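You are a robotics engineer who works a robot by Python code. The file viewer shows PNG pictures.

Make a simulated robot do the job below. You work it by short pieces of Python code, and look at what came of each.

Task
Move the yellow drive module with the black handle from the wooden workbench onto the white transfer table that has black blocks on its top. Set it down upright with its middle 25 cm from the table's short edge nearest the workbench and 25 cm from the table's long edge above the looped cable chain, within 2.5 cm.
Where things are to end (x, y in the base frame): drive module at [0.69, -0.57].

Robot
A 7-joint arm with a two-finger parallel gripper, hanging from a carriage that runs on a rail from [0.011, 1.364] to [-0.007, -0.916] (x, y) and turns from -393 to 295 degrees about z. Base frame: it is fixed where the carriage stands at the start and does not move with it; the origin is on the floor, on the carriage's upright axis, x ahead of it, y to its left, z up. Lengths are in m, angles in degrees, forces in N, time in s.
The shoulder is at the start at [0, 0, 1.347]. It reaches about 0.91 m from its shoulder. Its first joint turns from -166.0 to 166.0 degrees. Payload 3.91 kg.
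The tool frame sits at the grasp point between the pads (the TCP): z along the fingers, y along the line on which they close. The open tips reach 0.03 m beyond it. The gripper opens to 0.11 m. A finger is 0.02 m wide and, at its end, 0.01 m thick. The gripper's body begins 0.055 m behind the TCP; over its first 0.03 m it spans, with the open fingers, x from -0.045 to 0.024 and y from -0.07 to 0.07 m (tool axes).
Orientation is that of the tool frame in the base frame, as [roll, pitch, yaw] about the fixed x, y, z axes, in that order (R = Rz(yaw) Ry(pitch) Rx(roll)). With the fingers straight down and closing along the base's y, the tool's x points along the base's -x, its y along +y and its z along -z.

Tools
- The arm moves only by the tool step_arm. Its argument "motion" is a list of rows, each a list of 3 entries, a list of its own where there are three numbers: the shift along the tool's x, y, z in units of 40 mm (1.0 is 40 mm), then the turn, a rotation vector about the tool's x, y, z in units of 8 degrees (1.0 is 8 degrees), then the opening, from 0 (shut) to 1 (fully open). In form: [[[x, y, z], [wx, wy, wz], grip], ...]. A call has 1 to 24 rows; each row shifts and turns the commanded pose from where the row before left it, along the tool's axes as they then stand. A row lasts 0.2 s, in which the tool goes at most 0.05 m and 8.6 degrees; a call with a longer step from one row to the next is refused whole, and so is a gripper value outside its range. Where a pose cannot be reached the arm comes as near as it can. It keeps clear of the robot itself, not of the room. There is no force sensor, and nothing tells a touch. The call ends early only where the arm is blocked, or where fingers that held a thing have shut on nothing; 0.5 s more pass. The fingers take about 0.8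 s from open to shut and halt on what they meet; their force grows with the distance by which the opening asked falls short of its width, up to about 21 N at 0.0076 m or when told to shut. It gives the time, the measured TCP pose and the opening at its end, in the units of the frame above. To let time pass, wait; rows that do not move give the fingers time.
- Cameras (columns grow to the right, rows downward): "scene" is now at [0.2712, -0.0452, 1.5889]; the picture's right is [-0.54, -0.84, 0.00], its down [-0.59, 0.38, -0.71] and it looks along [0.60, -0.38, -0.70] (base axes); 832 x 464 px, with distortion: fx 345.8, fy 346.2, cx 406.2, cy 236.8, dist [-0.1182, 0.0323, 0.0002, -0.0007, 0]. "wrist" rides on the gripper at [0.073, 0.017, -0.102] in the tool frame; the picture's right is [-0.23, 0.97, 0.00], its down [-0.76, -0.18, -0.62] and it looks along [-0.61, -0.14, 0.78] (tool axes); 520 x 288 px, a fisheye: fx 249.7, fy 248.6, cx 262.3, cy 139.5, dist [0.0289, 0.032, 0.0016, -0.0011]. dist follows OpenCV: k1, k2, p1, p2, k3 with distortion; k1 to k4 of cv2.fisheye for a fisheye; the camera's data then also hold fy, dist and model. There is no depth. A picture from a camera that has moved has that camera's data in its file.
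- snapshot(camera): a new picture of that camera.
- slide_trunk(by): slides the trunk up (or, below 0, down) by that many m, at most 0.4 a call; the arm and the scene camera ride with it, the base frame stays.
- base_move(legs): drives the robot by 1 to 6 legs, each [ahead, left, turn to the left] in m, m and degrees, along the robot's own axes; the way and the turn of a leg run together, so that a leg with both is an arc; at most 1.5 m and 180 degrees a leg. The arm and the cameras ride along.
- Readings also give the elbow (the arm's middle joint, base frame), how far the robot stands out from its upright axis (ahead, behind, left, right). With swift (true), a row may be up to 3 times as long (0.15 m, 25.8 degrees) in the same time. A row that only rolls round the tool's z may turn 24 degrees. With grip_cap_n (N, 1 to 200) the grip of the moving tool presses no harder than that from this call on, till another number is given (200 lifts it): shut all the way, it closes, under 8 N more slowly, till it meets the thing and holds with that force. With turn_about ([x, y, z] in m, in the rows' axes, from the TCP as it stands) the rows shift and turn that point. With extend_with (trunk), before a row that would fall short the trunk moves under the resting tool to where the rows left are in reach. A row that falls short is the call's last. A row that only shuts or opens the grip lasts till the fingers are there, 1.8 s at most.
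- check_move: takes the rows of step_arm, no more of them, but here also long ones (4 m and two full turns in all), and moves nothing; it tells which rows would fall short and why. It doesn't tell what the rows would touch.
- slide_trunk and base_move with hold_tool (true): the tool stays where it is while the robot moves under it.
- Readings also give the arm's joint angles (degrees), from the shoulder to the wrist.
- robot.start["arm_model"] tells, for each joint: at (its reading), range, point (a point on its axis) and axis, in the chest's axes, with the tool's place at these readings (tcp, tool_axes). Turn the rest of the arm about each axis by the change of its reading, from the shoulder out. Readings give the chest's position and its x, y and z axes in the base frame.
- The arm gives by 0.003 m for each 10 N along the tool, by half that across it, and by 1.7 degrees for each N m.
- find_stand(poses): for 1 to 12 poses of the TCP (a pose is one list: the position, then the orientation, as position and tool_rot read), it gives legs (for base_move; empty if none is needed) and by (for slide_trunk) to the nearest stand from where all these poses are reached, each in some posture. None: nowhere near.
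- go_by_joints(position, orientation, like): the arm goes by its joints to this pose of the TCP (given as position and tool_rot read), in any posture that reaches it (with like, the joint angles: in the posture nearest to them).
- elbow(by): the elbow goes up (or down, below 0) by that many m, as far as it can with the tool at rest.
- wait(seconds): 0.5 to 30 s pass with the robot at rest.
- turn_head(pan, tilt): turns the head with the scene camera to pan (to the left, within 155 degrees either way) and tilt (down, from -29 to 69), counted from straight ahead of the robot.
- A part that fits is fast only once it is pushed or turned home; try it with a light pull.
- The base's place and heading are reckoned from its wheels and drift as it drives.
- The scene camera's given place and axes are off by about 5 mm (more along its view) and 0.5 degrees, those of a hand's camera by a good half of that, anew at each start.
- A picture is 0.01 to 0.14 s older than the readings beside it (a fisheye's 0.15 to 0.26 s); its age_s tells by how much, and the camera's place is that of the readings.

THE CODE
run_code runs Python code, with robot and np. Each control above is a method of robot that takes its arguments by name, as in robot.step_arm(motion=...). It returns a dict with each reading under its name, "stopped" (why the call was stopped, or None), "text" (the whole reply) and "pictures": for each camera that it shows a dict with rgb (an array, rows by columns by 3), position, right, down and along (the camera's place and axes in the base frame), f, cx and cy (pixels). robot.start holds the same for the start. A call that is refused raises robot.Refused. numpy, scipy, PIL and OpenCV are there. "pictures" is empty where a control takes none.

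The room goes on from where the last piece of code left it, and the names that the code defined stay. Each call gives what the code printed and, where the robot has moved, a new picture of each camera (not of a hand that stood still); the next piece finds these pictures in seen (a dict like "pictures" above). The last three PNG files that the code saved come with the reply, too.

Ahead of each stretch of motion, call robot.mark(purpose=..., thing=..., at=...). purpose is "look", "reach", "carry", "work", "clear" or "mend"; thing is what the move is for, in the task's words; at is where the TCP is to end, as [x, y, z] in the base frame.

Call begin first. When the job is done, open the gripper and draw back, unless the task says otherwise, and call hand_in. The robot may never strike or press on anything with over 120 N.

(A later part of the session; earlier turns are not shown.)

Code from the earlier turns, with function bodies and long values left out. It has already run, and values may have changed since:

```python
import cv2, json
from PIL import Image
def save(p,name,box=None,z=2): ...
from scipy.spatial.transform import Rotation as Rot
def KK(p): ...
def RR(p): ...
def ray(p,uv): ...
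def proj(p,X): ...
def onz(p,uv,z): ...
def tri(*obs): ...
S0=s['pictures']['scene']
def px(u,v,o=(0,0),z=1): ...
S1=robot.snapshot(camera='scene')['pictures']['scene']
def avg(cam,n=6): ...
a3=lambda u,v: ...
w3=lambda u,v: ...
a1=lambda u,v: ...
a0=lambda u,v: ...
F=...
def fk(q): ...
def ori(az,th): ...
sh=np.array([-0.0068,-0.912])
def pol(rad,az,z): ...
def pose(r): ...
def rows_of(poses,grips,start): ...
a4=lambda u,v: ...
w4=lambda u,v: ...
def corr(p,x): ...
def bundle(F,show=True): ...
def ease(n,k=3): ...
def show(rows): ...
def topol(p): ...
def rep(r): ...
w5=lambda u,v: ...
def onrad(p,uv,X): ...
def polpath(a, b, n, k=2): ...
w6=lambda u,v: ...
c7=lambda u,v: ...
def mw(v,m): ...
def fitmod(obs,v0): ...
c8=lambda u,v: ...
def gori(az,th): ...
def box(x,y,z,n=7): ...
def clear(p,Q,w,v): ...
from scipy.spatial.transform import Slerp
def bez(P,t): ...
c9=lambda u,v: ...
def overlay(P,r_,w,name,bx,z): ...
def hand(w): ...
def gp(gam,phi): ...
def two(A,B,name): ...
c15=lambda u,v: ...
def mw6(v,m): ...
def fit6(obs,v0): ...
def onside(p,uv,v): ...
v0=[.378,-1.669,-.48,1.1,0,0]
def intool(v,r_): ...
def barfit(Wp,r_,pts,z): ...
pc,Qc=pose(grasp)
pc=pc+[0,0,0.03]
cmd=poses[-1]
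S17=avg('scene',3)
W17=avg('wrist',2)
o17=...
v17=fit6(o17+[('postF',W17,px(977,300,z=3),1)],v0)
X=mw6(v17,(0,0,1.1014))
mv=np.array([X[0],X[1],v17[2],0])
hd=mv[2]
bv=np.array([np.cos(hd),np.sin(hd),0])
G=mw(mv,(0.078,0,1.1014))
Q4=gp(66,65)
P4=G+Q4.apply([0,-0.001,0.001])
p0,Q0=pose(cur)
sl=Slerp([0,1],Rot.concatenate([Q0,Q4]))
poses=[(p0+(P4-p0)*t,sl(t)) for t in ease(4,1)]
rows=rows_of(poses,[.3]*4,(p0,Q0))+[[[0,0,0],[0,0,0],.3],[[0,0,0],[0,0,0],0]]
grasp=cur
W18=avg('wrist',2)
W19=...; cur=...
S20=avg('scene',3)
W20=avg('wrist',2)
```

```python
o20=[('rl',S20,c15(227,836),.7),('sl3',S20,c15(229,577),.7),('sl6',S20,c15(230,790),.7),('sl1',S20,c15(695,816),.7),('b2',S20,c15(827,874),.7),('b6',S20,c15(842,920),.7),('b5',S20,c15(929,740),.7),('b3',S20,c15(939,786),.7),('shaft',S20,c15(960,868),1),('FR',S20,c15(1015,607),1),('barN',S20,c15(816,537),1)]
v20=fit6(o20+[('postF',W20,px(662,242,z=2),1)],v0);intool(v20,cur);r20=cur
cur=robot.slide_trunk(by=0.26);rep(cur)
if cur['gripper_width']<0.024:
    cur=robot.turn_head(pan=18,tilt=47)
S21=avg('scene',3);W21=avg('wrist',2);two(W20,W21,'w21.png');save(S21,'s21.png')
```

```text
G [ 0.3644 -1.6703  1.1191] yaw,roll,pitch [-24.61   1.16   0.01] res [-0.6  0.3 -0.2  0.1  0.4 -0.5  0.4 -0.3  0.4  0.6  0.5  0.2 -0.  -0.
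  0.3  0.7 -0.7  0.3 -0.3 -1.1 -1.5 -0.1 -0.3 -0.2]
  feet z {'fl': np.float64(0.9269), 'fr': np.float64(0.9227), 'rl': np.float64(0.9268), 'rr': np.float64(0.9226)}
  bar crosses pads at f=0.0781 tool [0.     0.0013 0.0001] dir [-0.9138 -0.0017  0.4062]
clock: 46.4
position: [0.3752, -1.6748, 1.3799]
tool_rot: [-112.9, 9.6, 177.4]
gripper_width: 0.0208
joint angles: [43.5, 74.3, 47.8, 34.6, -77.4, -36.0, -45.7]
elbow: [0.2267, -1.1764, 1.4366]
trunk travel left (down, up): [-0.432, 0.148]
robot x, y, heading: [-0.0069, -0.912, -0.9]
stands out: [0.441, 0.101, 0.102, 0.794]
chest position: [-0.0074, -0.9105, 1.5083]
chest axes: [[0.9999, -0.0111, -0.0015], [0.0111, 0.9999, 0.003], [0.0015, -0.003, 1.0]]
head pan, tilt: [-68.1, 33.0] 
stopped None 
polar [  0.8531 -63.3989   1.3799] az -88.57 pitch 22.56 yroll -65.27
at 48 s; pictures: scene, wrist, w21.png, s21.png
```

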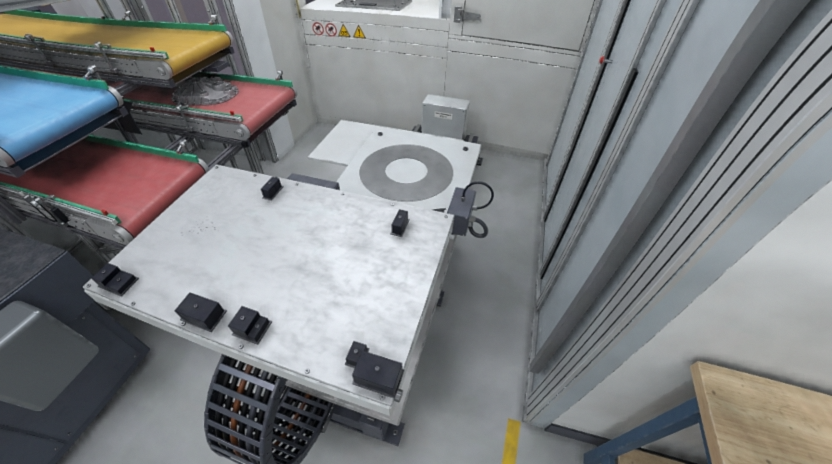

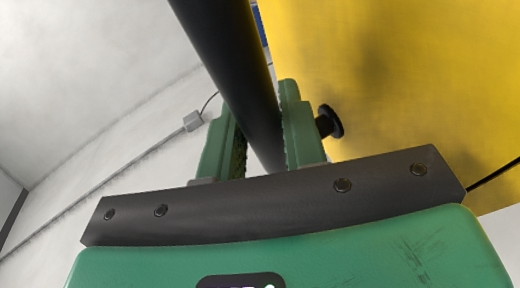

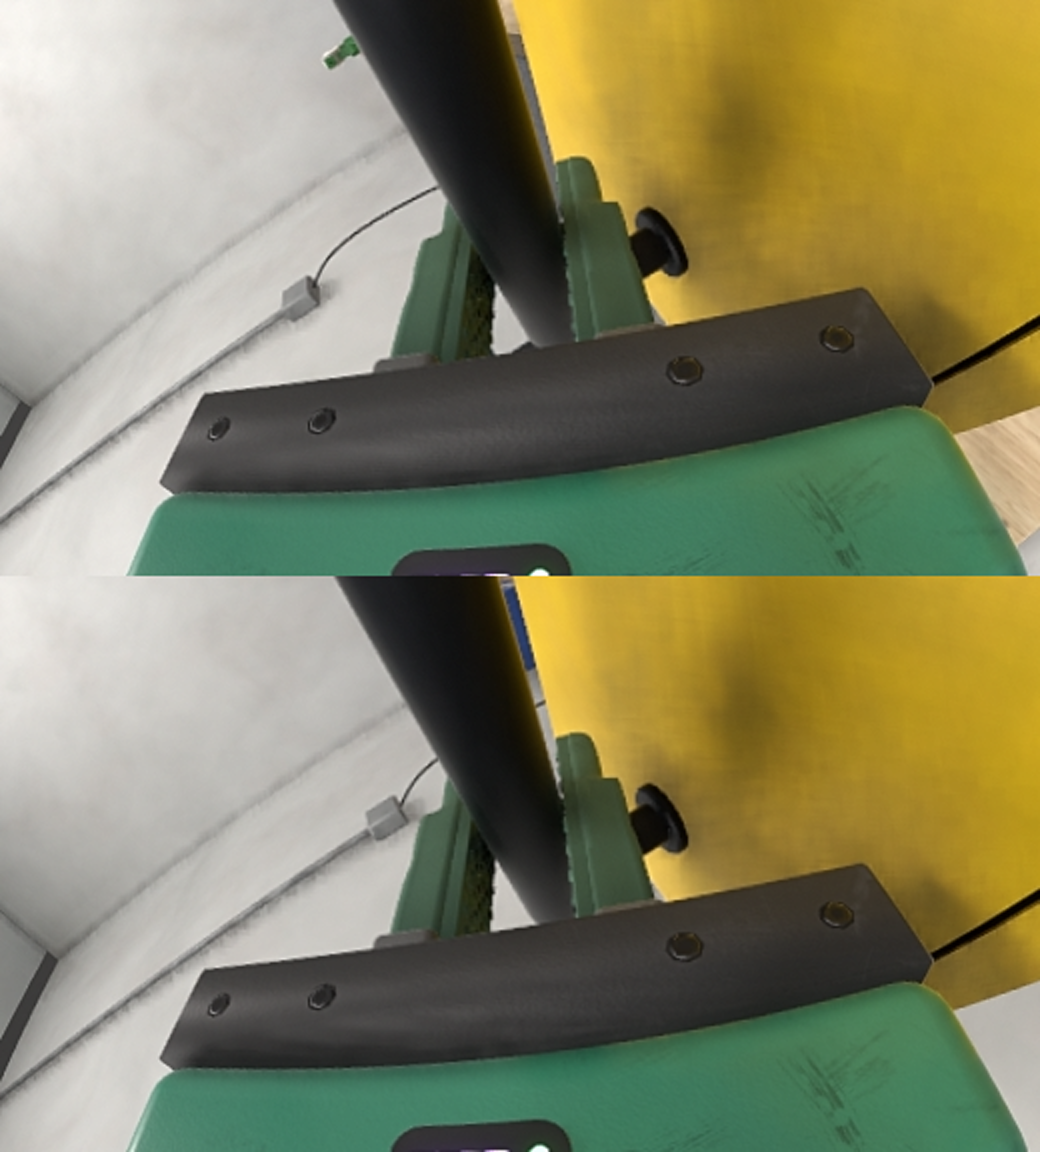

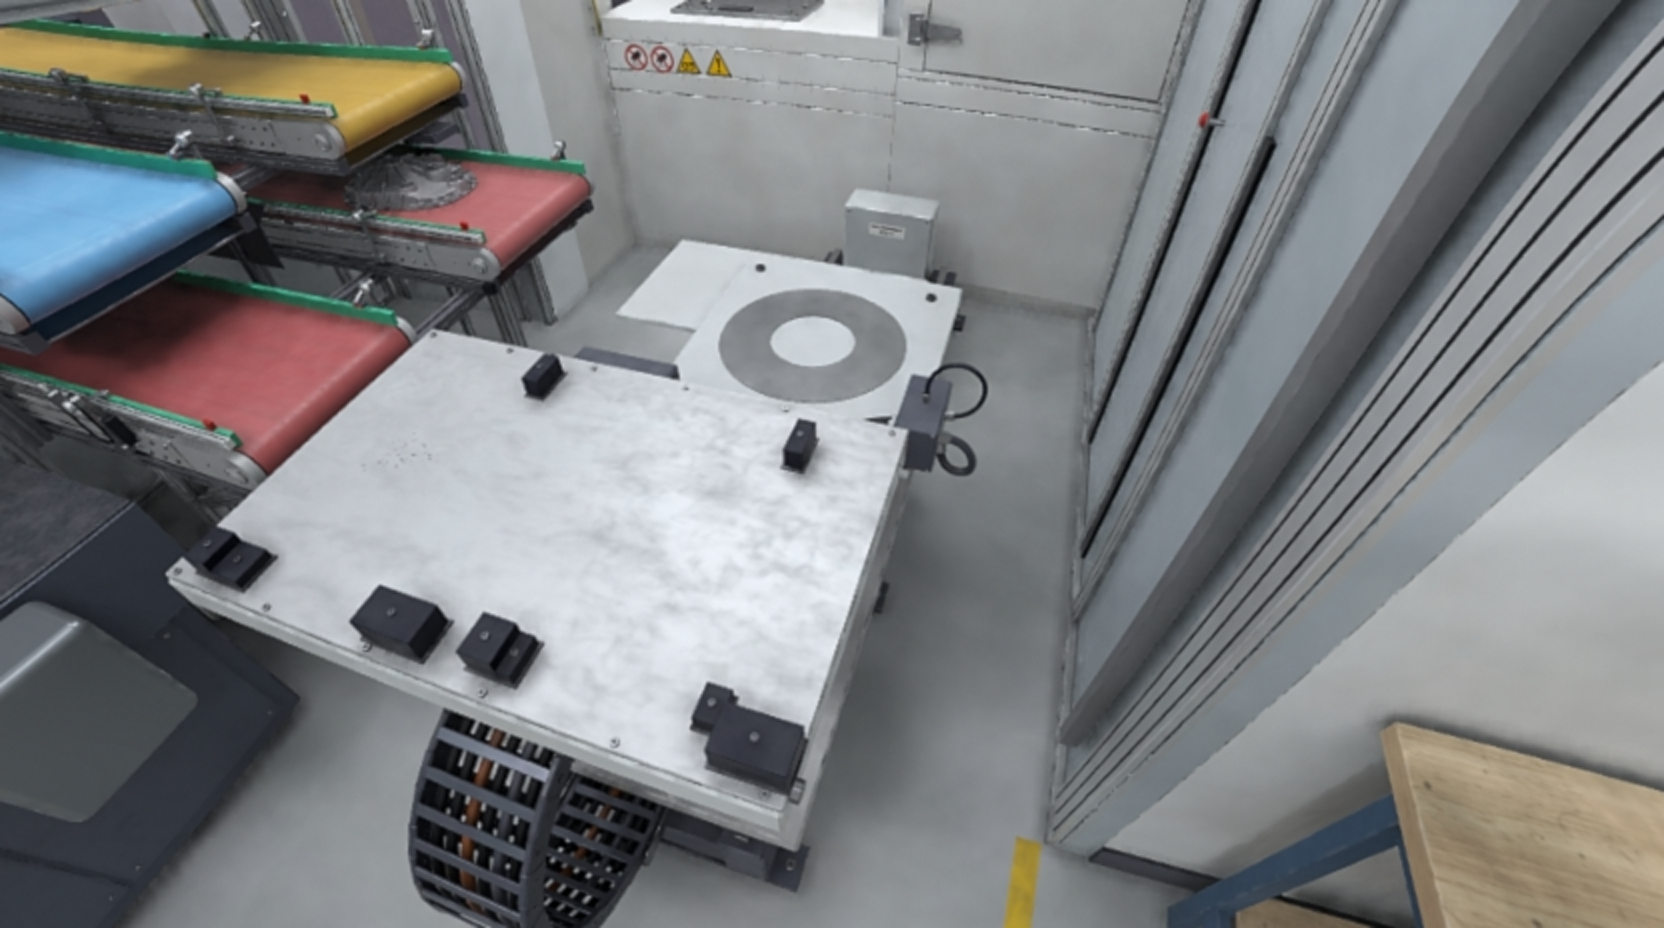

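```python
save(S21,'s21c.png',(190,190,480,440),5)
a21=lambda u,v:(S21,px(u,v,z=2))
F2={k:list(v) for k,v in F.items()}
for k,uv in {'t0':(178,570),'t1':(266,607),'t2':(366,646),'t3':(482,692),'t4':(614,742),'t5':(206,544),'t6':(236,559),'t7':(391,612),'t8':(485,635),'tblk':(753,737),'bcL':(1394,723)}.items(): F2[k].append(a21(*uv))
F2['u5']=[a21(892,433),(S1,px(550,421,z=2)),(S0,px(985,256,z=2))]
F2['u4']=[a21(786,409),(S1,px(478,470,z=2)),(S0,px(906,280,z=2))]
F2['u3']=[a21(685,388),(S1,px(387,534,z=2)),(S0,px(816,310,z=2))]
F2['u2']=[a21(593,368),(S1,px(272,615,z=2)),(S0,px(713,344,z=2))]
xc2,PT2=bundle(F2,False)
for k in PT2:
    if k[0] in 'tu' or k in('knot','bcL','bcR','footN','barN'): print(k,PT2[k],[np.round(proj(corr(p,xc2),PT2[k])[0]-uv,1) for p,uv in F2[k] if p is S21])
```

```text
x/sig [-0.32  0.47 -1.01  0.32  0.92  1.49  0.45  0.23 -0.34 -0.48  0.96 -0.04
 -0.27  0.18 -0.1 ] rms 0.5001431191755265
footN [ 0.4674 -1.6194  0.9075] []
barN [ 0.5721 -1.6077  1.1007] []
knot [ 0.3937 -1.5815  0.9032] []
bcL [ 0.823  -1.5349  0.8939] [array([0.3, 0. ])]
bcR [ 0.1248 -1.5276  0.8956] []
t0 [ 0.4595 -0.0251  1.0924] [array([-0.3,  0.4])]
t1 [ 0.4586 -0.1777  1.0923] [array([ 0., -0.])]
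t2 [ 0.4575 -0.3298  1.0931] [array([-0.2,  0.5])]
t3 [ 0.4572 -0.4828  1.092 ] [array([-0. ,  0.2])]
t4 [ 0.456  -0.6354  1.0928] [array([ 0.1, -0.1])]
t5 [ 0.4917 -0.0711  1.1278] [array([ 0.2, -0.7])]
t6 [ 0.4916 -0.1095  1.1129] [array([ 0.1, -0.2])]
t7 [ 0.4904 -0.3603  1.1311] [array([ 0.1, -0.3])]
t8 [ 0.5    -0.4736  1.1304] [array([-0. ,  0.2])]
tblk [ 0.4877 -0.7682  1.1349] [array([ 0.2, -0.2])]
u5 [ 0.9494 -0.7906  1.0925] [array([ 0. , -0.3])]
u4 [ 0.9505 -0.6393  1.0931] [array([ 0. , -0.1])]
u3 [ 0.95   -0.4853  1.0927] [array([ 0. , -0.1])]
u2 [ 0.9509 -0.3323  1.0927] [array([-0. ,  0.1])]
at 48 s; pictures: s21c.png
```

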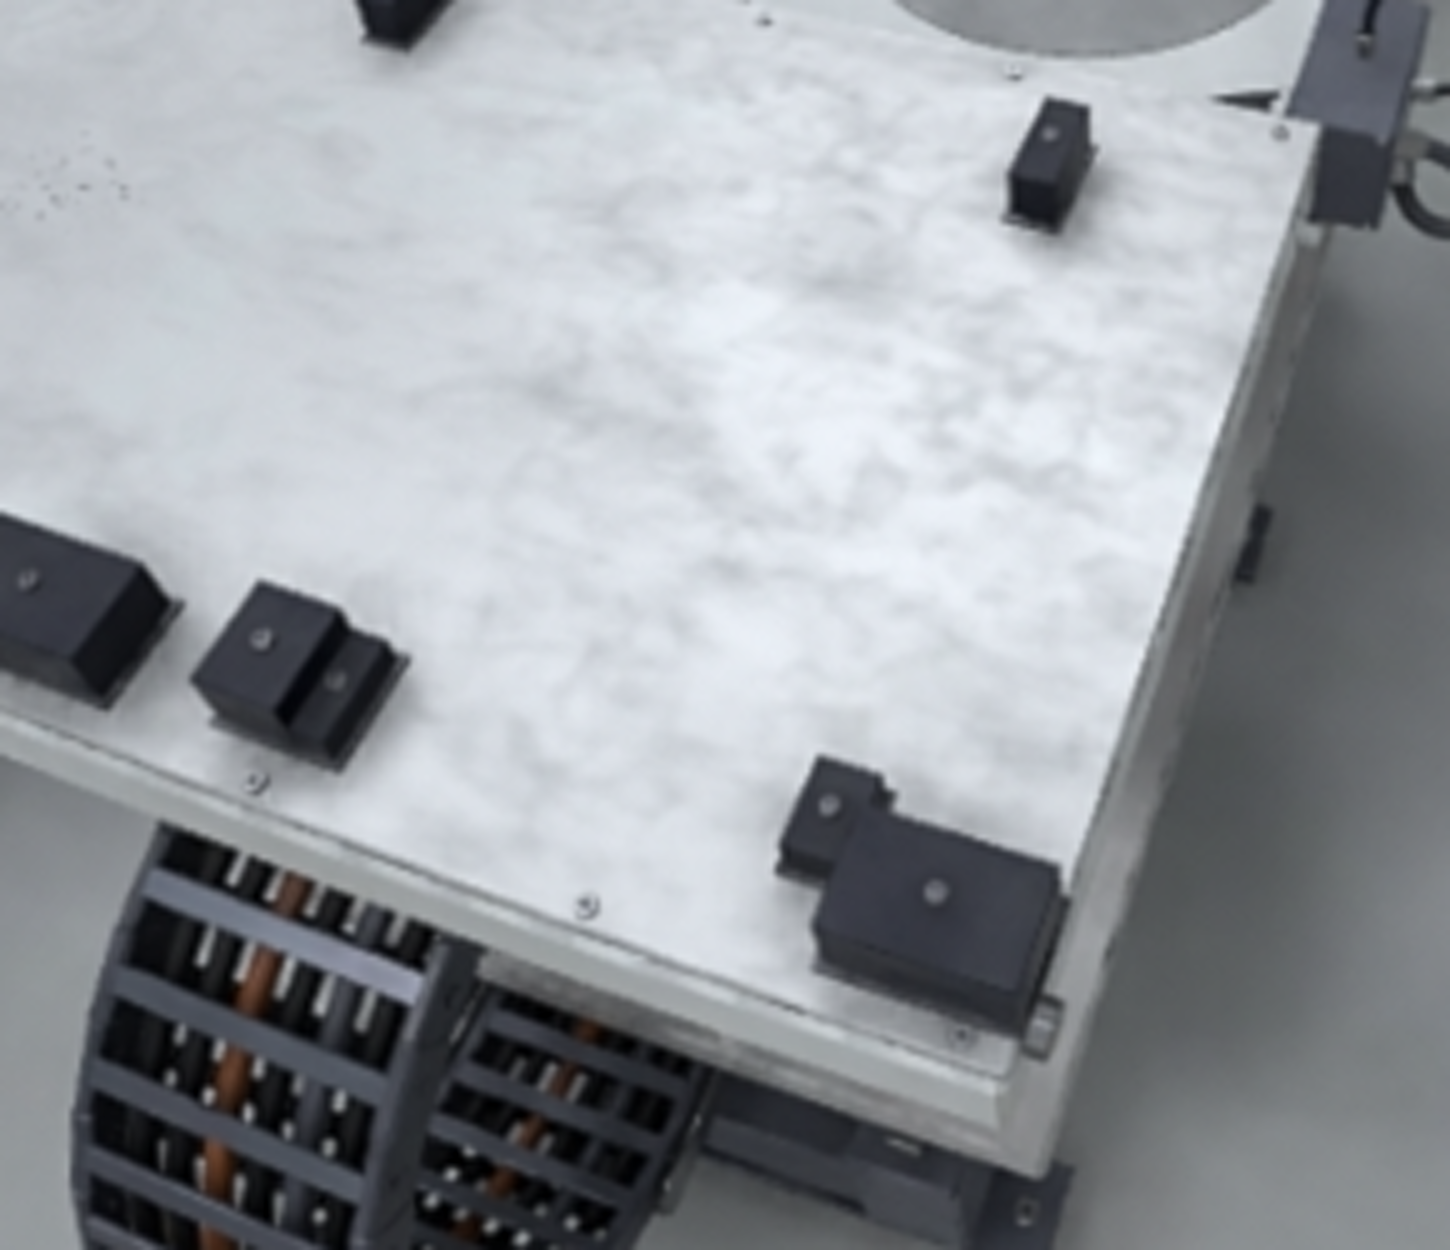

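```python
xc=xc2;Sc=corr(S21,xc);c21=lambda u,v:px(u,v,(190,190),5);ZT=1.0905
cor=onz(Sc,c21(1008,1076),ZT);far=onz(Sc,c21(1317,124),ZT);lng=onz(Sc,c21(0,708),ZT);mid=onz(Sc,c21(1173,570),ZT)
print(cor,far,lng,mid,'lower frame corner',onz(Sc,c21(998,1090),ZT-0.008))
ex=(far-cor)/np.linalg.norm(far-cor);ey=(lng-cor)/np.linalg.norm(lng-cor);TGT=cor+.25*ex+.25*ey;print(ex,ey,'target',TGT)
print('blocks',[onz(Sc,c21(*q),ZT)[:2] for q in [(410,660),(895,795),(185,603),(1005,218),(1058,230)]])
print('column',onz(Sc,px(1050,842,z=2),0),onz(Sc,px(1060,740,z=2),0))
```

```text
[ 0.4473 -0.8084  1.0905] [ 0.9635 -0.8077  1.0905] [ 0.4483 -0.3559  1.0905] [ 0.6696 -0.8076  1.0905] lower frame corner [ 0.4436 -0.8056  1.0825]
[1.     0.0013 0.    ] [0.0023 1.     0.    ] target [ 0.6979 -0.5581  1.0905]
blocks [array([ 0.5273, -0.5131]), array([ 0.5361, -0.7306]), array([ 0.5186, -0.402 ]), array([ 0.8459, -0.6692]), array([ 0.8461, -0.6978])]
column [ 0.8483 -1.3028 -0.    ] [ 1.1095 -1.3024  0.    ]
at 48 s; pictures: none, as the robot has not moved
```

```python
p0,Q0=pose(cur);PE=np.array([0.694,-0.557,p0[2]]);DH=89.7+24.6
ctrl=[p0,(p0+PE)/2+np.array([0.096,-0.027,0]),PE]
path=lambda t:(bez(ctrl,t),Rot.from_rotvec([0,0,np.radians(DH*t)])*Q0)
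outl=np.array([[f-.078,l,0] for f,l in [(-.092,0),(-.052,.091),(-.052,-.091),(.21,.091),(.21,-.091),(.2,.12),(.2,-.12),(-.02,.12),(-.02,-.12)]])
dm=[]
for t in np.linspace(0,1,41):
    X=Rot.from_rotvec([0,0,np.radians(-24.6+DH*t)]).apply(outl)+path(t)[0]
    dm.append(np.hypot(np.maximum(.835-X[:,0],0),np.maximum(X[:,1]+1.29,0)).min())
print('wall clearance',min(dm))
allp=[path(t) for t in np.linspace(0,1,13)[1:]]+[(PE-[0,0,0.1],path(1)[1])]
c=robot.check_move(motion=rows_of(allp,[0]*13,(p0,Q0)));print(c['text'])
poses=[path(0.6*t) for t in ease(24,6)];rows=rows_of(poses,[0]*24,(p0,Q0));show(rows)
if 'every row' in c['text'] and min(dm)>0.08:
    robot.mark(purpose="carry",thing="yellow drive module to the white transfer table",at=[0.694,-0.557,1.294])
    cur=robot.step_arm(motion=rows);cmd=poses[-1];rep(cur);print(cmd[0])
    S22=avg('scene',3);W22=avg('wrist',2);two(W21,W22,'w22.png');save(S22,'s22.png')
```

```text
wall clearance 0.11837386459961549
every row is in reach
24 rows; max step 0.0391125420350616 max turn 3.8100000000000187
clock: 53.7
position: [0.6154, -1.0215, 1.3848]
tool_rot: [-113.0, 10.0, -114.2]
gripper_width: 0.0208
joint angles: [-32.6, 39.0, 47.7, 112.6, -21.4, -68.3, -93.6]
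elbow: [0.2127, -0.8074, 1.2485]
joints allow a turn about the tool's z of: [230.0, -100.0]
trunk travel left (down, up): [-0.432, 0.148]
robot x, y, heading: [-0.0069, -0.912, -0.9]
stands out: [0.659, 0.102, 0.181, 0.153]
chest position: [-0.0094, -0.9129, 1.5088]
chest axes: [[0.9999, -0.0111, -0.0026], [0.0111, 0.9999, 0.0005], [0.0026, -0.0005, 1.0]]
head pan, tilt: [17.9, 47.1] 
stopped None 
polar [ 0.6318 -9.9812  1.3848] az -19.98 pitch 22.63 yroll -65.03
[ 0.6124 -1.0172  1.3798]
at 54 s; pictures: scene, wrist, w22.png, s22.png
```

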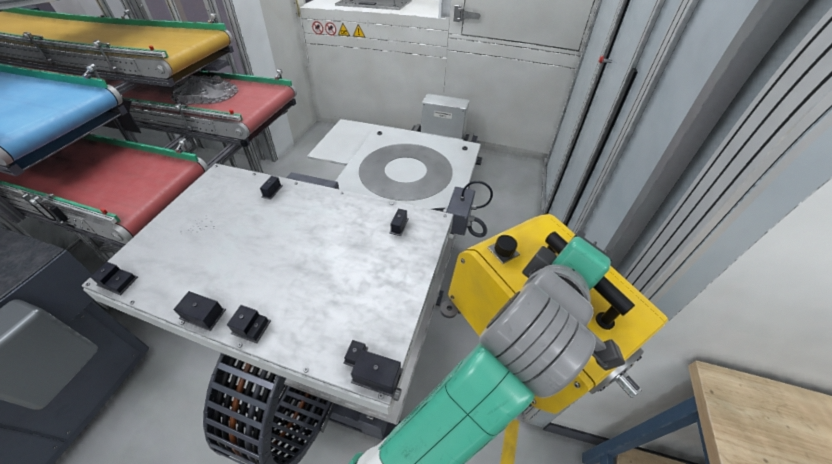

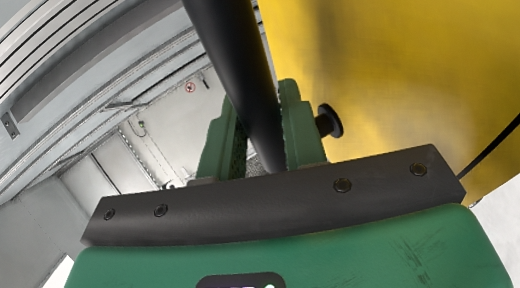

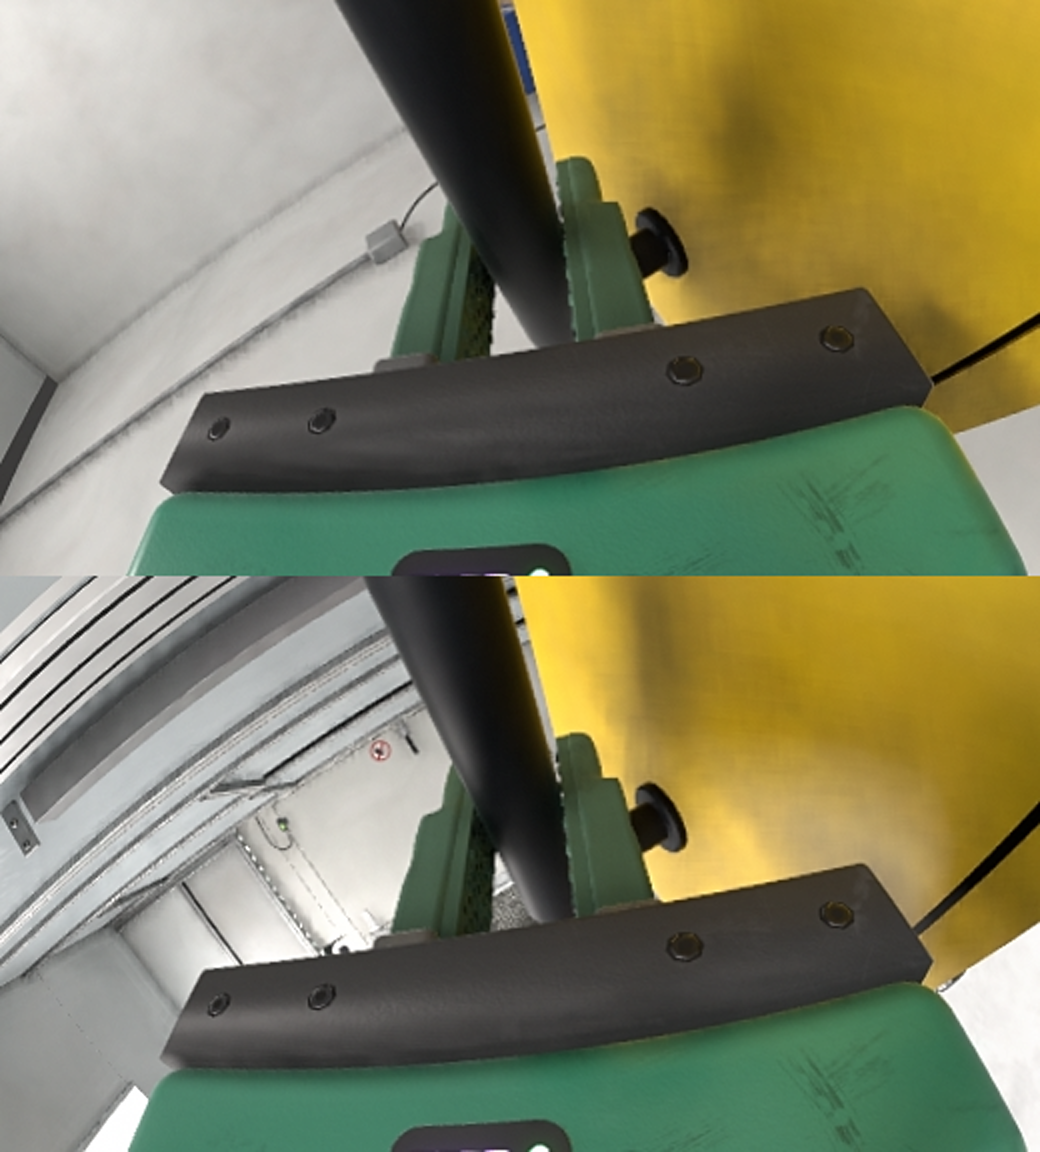

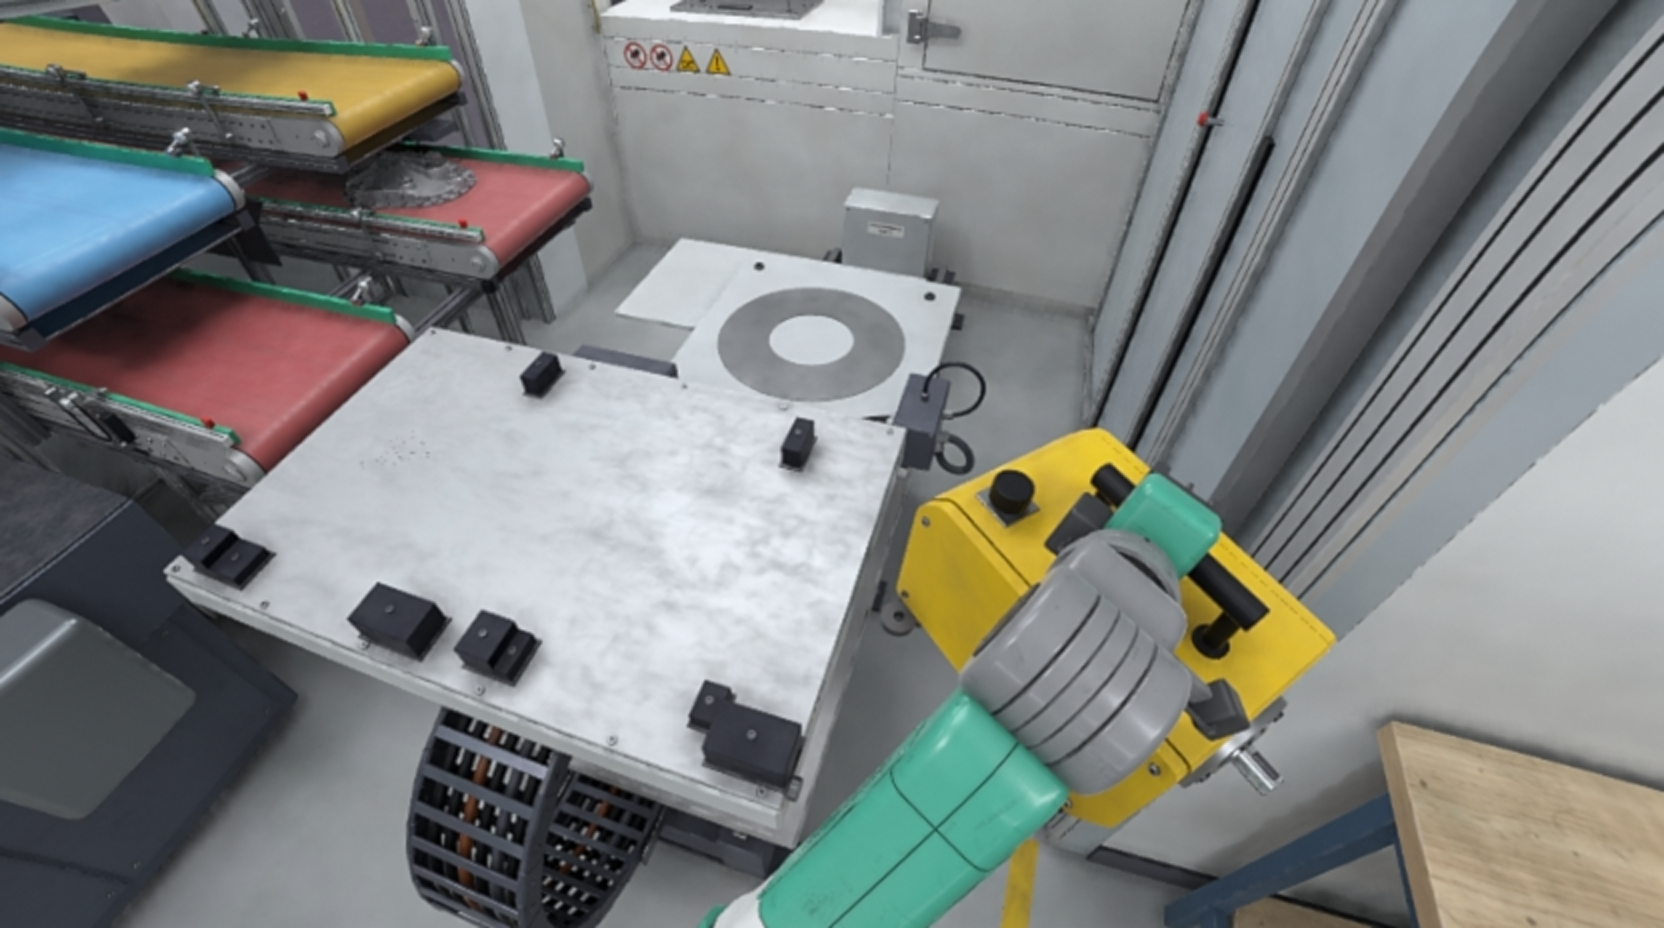

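```python
barfit(W21,cur,[(336,0),(438,190),(527,335),(502,0),(556,212)],2)
barfit(W22,cur,[(364,0),(456,190),(530,335),(504,0),(556,205)],2)
d2=lambda u,v:px(u,v,z=2)
v22=fit6([('rl',S22,d2(898,615),.7),('sl3',S22,d2(925,520),.7),('sl6',S22,d2(905,594),.7),('sl1',S22,d2(1153,769),.7),('postN',S22,d2(1211,641),.7),('shaft',S22,d2(1271,786),1.5),('FR',S22,d2(1335,639),1),('postF',W22,d2(660,241),1)],[.61,-1.03,.78,1.385,0,0]);intool(v22,cur)
```

```text
depth 0.1134 gamma 64.8 [  0.3    2.73   3.11   1.92 -10.18 -20.64]
depth 0.0065 gamma 69.6 [-0.08  0.15 -0.1   0.33 -0.4  -0.16]
G [ 0.6079 -1.0325  1.3822] yaw,roll,pitch [47.84  1.62 -1.98] res [-0.5  0.3 -0.5 -0.3  0.  -0.7  0.3  0.  -0.3  0.  -0.4 -0.1  1.5 -0.3
  0.5 -0.3]
  feet z {'fl': np.float64(1.1884), 'fr': np.float64(1.1825), 'rl': np.float64(1.195), 'rr': np.float64(1.1891)}
  bar crosses pads at f=0.0822 tool [0.     0.0012 0.0027] dir [-0.9423  0.0002  0.3349]
at 54 s; pictures: none, as the robot has not moved
```

```python
p0,Q0=pose(cur);dh=89.7-np.degrees(v22[2]);Z=lambda a:Rot.from_rotvec([0,0,np.radians(a)])
AIM=np.array([0.694,-0.564])
off=Z(dh).apply(mw6(v22,(0.071,0,1.03))-p0)
PE=np.array([*(AIM-off[:2]),1.325]);print(PE)
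ctrl=[p0,p0+[0.045,0.19,0],[PE[0],PE[1]-0.01,p0[2]+0.005],PE]
# even spacing along the curve
tt=np.linspace(0,1,200);B=np.array([bez(ctrl,t) for t in tt]);L=np.r_[0,np.cumsum(np.linalg.norm(np.diff(B,axis=0),axis=1))]
w=np.array([min(1,(i+1)/6,(22-i)/11) for i in range(22)]);U=np.cumsum(w)/w.sum()
poses=[]
for u in U:
    P=bez(ctrl,np.interp(u*L[-1],L,tt));poses.append((P,Z(dh*min(1,(P[1]-p0[1])/(PE[1]-p0[1])))*Q0))
feet=np.array([mw6(v22,(f,l,0.898))-p0 for f in (-.05,-.006,.08,.2) for l in (-.12,.12)])
for P,Q in poses[6::2]:
    X=(Q*Q0.inv()).apply(feet)+P;print(P,'x %.3f..%.3f zmin %.3f'%(X[:,0].min(),X[:,0].max(),X[:,2].min()))
rows=rows_of(poses,[0]*22,(p0,Q0));show(rows)
c=robot.check_move(motion=rows);print(c['text'])
ok=all(((X[:,2]>1.155)|((X[:,0]>0.555)&(X[:,0]<0.835))).all() for X in [(Q*Q0.inv()).apply(feet)+P for P,Q in poses]);print(ok)
if 'every row' in c['text'] and ok:
    cur=robot.step_arm(motion=rows);cmd=poses[-1];rep(cur);print(cmd[0])
    S23=avg('scene',3);W23=avg('wrist',2);two(W22,W23,'w23.png');save(S23,'s23c.png',(190,150,480,440),5)
```

```text
[ 0.6942 -0.5563  1.325 ]
[ 0.6462 -0.873   1.3846] x 0.478..0.808 zmin 1.171
[ 0.6579 -0.8066  1.3834] x 0.496..0.814 zmin 1.170
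[ 0.6688 -0.7402  1.3805] x 0.514..0.816 zmin 1.167
[ 0.6784 -0.6768  1.3749] x 0.533..0.817 zmin 1.162
[ 0.6856 -0.6259  1.3666] x 0.548..0.815 zmin 1.153
[ 0.6906 -0.5881  1.3552] x 0.560..0.813 zmin 1.142
[ 0.6934 -0.5649  1.3408] x 0.567..0.812 zmin 1.128
[ 0.6942 -0.557   1.328 ] x 0.570..0.811 zmin 1.115
22 rows; max step 0.03370519933940636 max turn 2.9907277460914186
every row is in reach
False
at 54 s; pictures: scene, wrist
```

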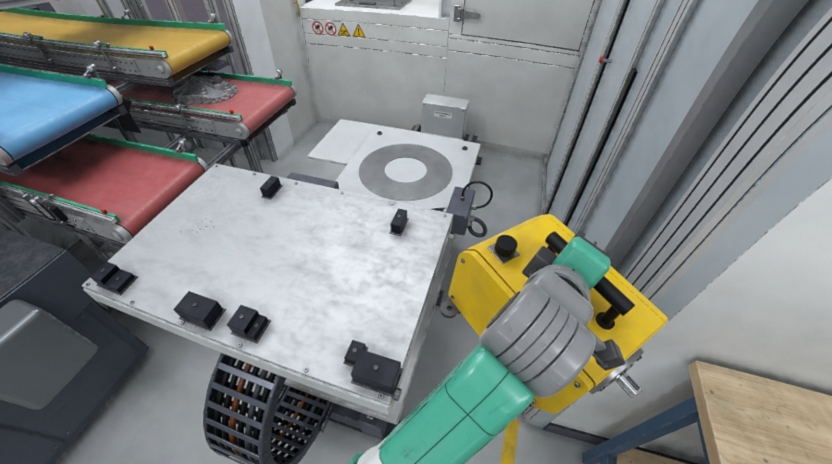

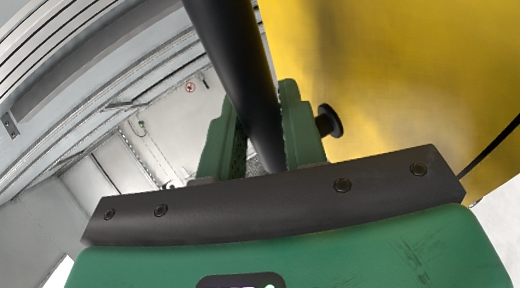

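```python
ctrl=[p0,p0+[0.055,0.19,0],[PE[0],PE[1]-0.005,p0[2]+0.025],PE]
B=np.array([bez(ctrl,t) for t in tt]);L=np.r_[0,np.cumsum(np.linalg.norm(np.diff(B,axis=0),axis=1))]
poses=[]
for u in U:
    P=bez(ctrl,np.interp(u*L[-1],L,tt));poses.append((P,Z(dh*min(1,(P[1]-p0[1])/(PE[1]-p0[1])))*Q0))
rows=rows_of(poses,[0]*22,(p0,Q0));show(rows)
c=robot.check_move(motion=rows);print(c['text'])
ok=all(((X[:,2]>1.155)|((X[:,0]>0.555)&(X[:,0]<0.835))).all() for X in [(Q*Q0.inv()).apply(feet)+P for P,Q in poses]);print(ok)
if 'every row' in c['text'] and ok:
    cur=robot.step_arm(motion=rows);cmd=poses[-1];rep(cur);print(cmd[0])
    S23=avg('scene',3);W23=avg('wrist',2);two(W22,W23,'w23.png');save(S23,'s23c.png',(190,150,480,440),5)
```

```text
22 rows; max step 0.03421441276323621 max turn 3.045732997866963
every row is in reach
True
clock: 58.6
position: [0.6948, -0.5579, 1.322]
tool_rot: [-113.2, 9.8, -72.3]
gripper_width: 0.0208
joint angles: [-48.1, 49.0, 33.8, 71.7, -15.2, -46.5, -91.3]
elbow: [0.2041, -0.7147, 1.2997]
joints allow a turn about the tool's z of: [360.0, -220.0]
trunk travel left (down, up): [-0.432, 0.148]
robot x, y, heading: [-0.0069, -0.912, -0.9]
stands out: [0.735, 0.102, 0.385, 0.101]
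chest position: [-0.0089, -0.9137, 1.509]
chest axes: [[0.9999, -0.0111, -0.0029], [0.0111, 0.9999, -0.0016], [0.0029, 0.0015, 1.0]]
head pan, tilt: [17.9, 47.1] 
stopped None 
polar [ 0.7859 26.7802  1.322 ] az 21.87 pitch 22.84 yroll -64.92
[ 0.6942 -0.5563  1.325 ]
at 59 s; pictures: scene, wrist, w23.png, s23c.png
```

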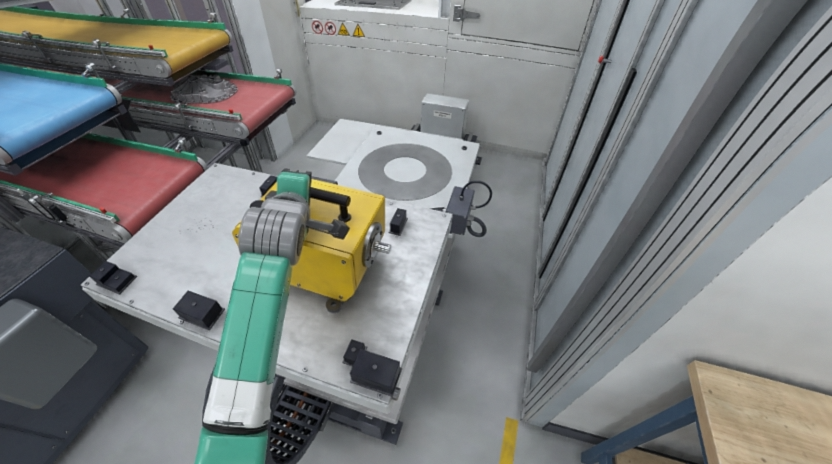

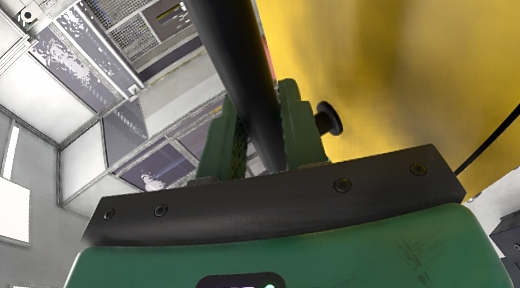

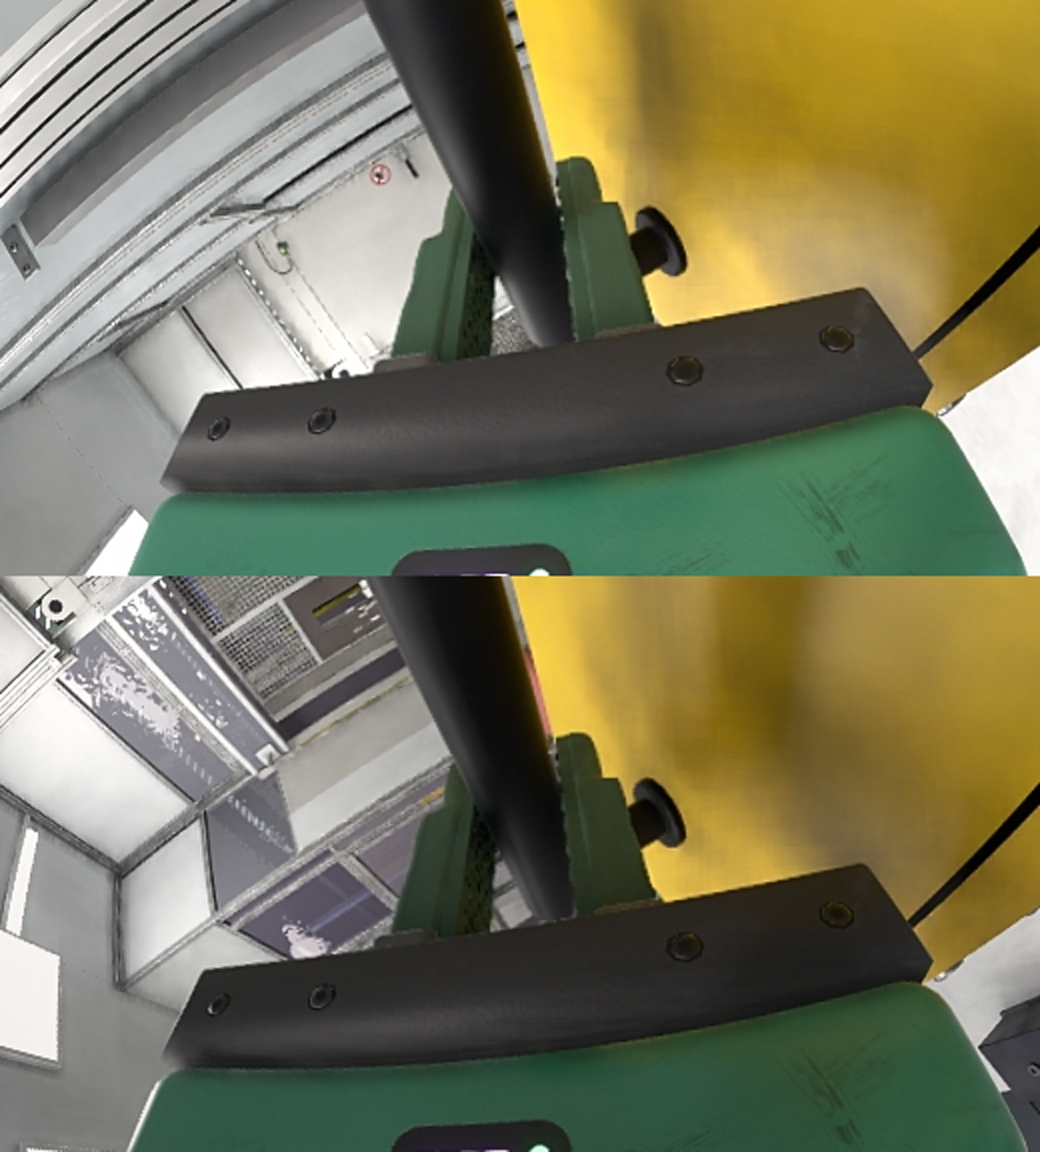

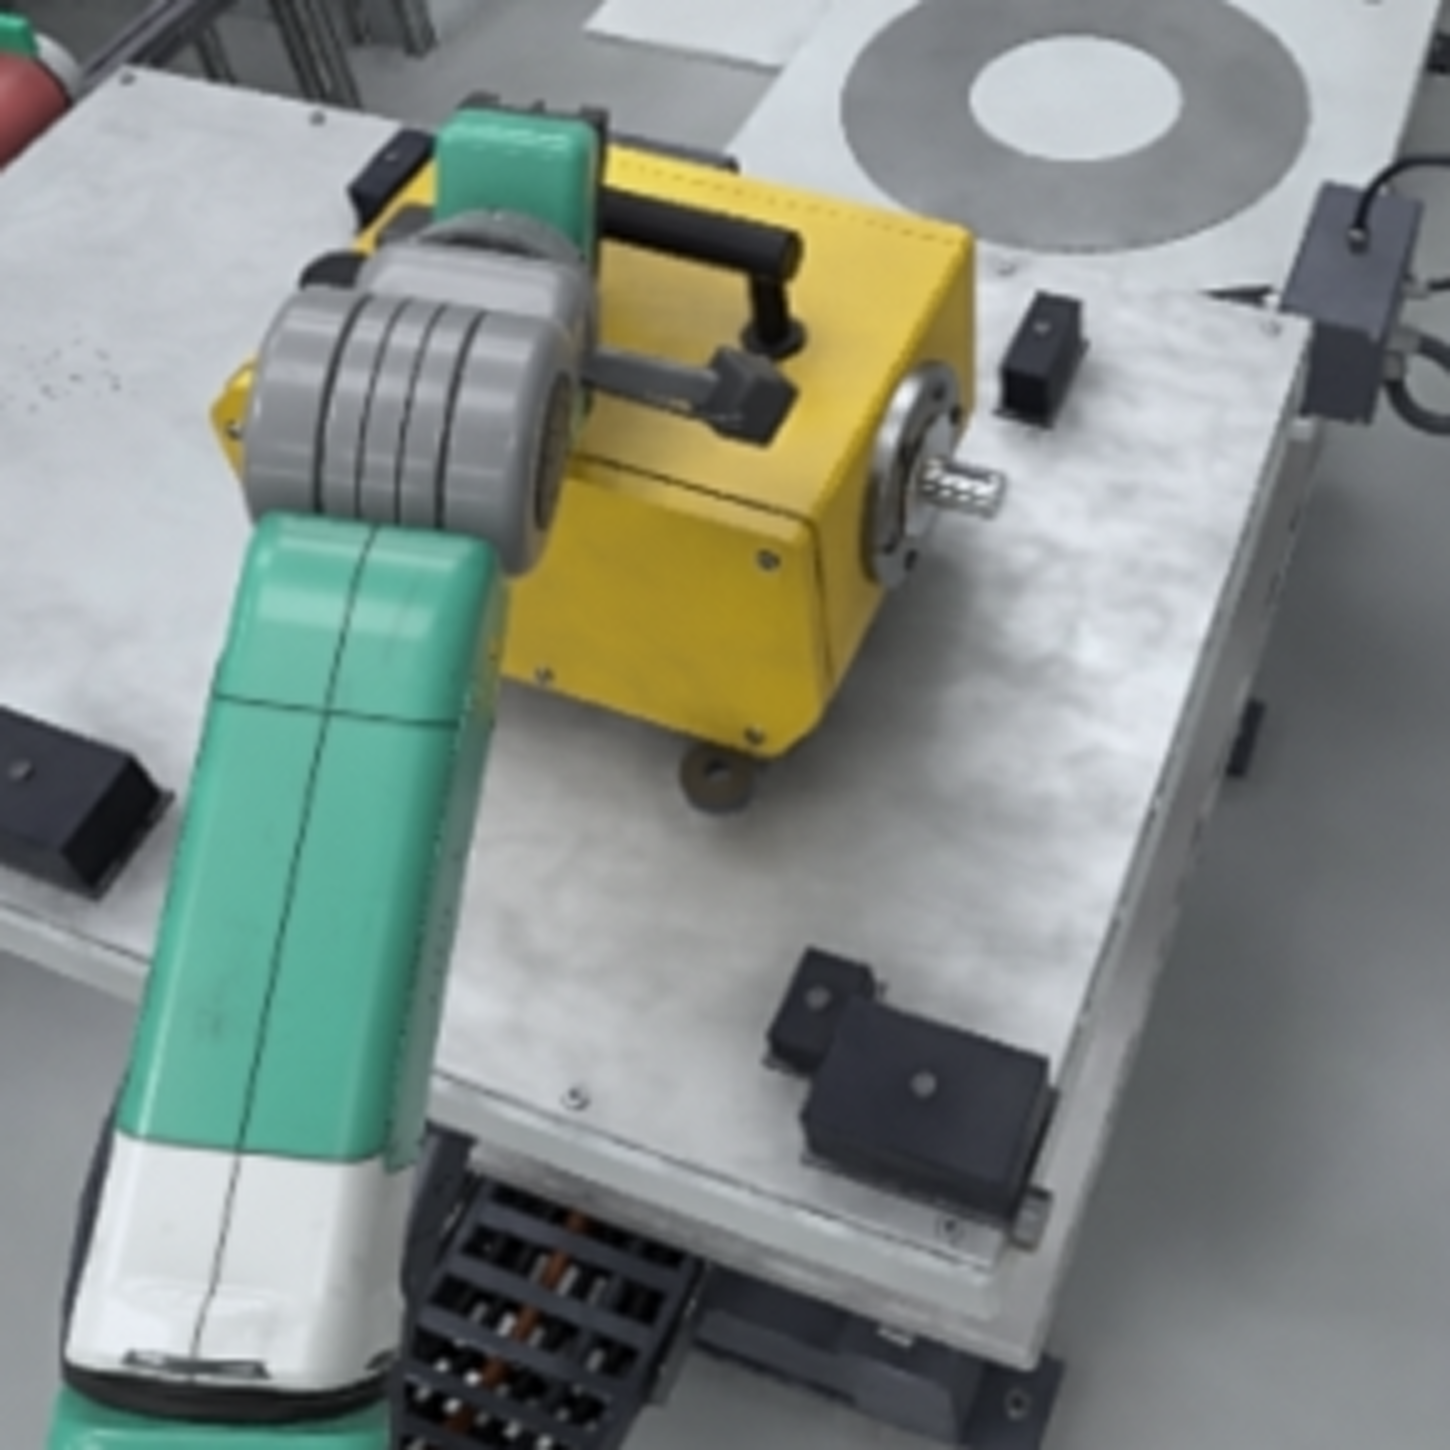

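```python
c23=lambda u,v:px(u,v,(190,150),5)
v23=fit6([('fl',S23,c23(714,771),.7),('sl1',S23,c23(768,558),.7),('sl4',S23,c23(755,737),.7),('sl5',S23,c23(544,676),.7),('sl3',S23,c23(236,430),.7),('postN',S23,c23(774,337),.7),('barN',S23,c23(792,255),1),('shaft',S23,c23(1001,492),1),('FR',S23,c23(972,228),1),('postF',W23,d2(659,236),1)],[.69,-.57,1.57,1.32,0,0]);intool(v23,cur)
Sc=corr(S23,xc);print('corner',onz(Sc,c23(997,1267),ZT),onz(Sc,c23(1309,318),ZT))
for z in (1.1014,1.0,0.898): print(z,mw6(v23,(0.071,0,z)))
```

```text
G [ 0.6985 -0.5705  1.3174] yaw,roll,pitch [89.55  1.8  -1.35] res [ 0.7  0.6  0.4 -0.5 -0.1 -0.9  0.1 -0.7  0.1 -0.8  0.6 -0.6 -1.   0.1
 -0.7  1.   0.8  0.7  0.8  0.5]
  feet z {'fl': np.float64(1.1247), 'fr': np.float64(1.1182), 'rl': np.float64(1.1292), 'rr': np.float64(1.1227)}
  bar crosses pads at f=0.0826 tool [0.     0.0023 0.0056] dir [-0.9401  0.0045  0.3408]
corner [ 0.4475 -0.8089  1.0905] [ 0.9644 -0.8079  1.0905]
1.1014 [ 0.6985 -0.5675  1.3175]
1.0 [ 0.6954 -0.5651  1.2162]
0.898 [ 0.6922 -0.5627  1.1143]
at 59 s; pictures: none, as the robot has not moved
```

```python
p0,Q0=pose(cur)
w=np.array([.5,1,1,.9,.7,.6,.5,.3]);U=np.cumsum(w)/w.sum()
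poses=[(p0+np.array([-0.004,0.001,-0.033])*t,Q0) for t in U]
cur=robot.step_arm(motion=rows_of(poses,[0]*8,(p0,Q0)));rep(cur);print(poses[-1][0])
S24=avg('scene',3);W24=avg('wrist',2);two(W23,W24,'w24.png');save(S24,'s24c.png',(190,150,480,440),5)
```

```text
clock: 60.5
position: [0.6924, -0.5521, 1.2994]
tool_rot: [-112.8, 9.2, -71.9]
gripper_width: 0.0209
joint angles: [-48.3, 46.7, 33.1, 70.9, -14.8, -43.6, -90.7]
elbow: [0.197, -0.7196, 1.2887]
joints allow a turn about the tool's z of: [360.0, -220.0]
trunk travel left (down, up): [-0.432, 0.148]
robot x, y, heading: [-0.0069, -0.912, -0.9]
stands out: [0.732, 0.101, 0.39, 0.1]
chest position: [-0.0085, -0.9128, 1.5105]
chest axes: [[0.9999, -0.011, -0.0011], [0.011, 0.9999, -0.0003], [0.0011, 0.0003, 1.0]]
head pan, tilt: [17.9, 47.1] 
stopped None 
polar [ 0.7864 27.2363  1.2994] az 21.94 pitch 22.49 yroll -65.51
[ 0.6908 -0.5569  1.289 ]
at 60 s; pictures: scene, wrist, w24.png, s24c.png
```

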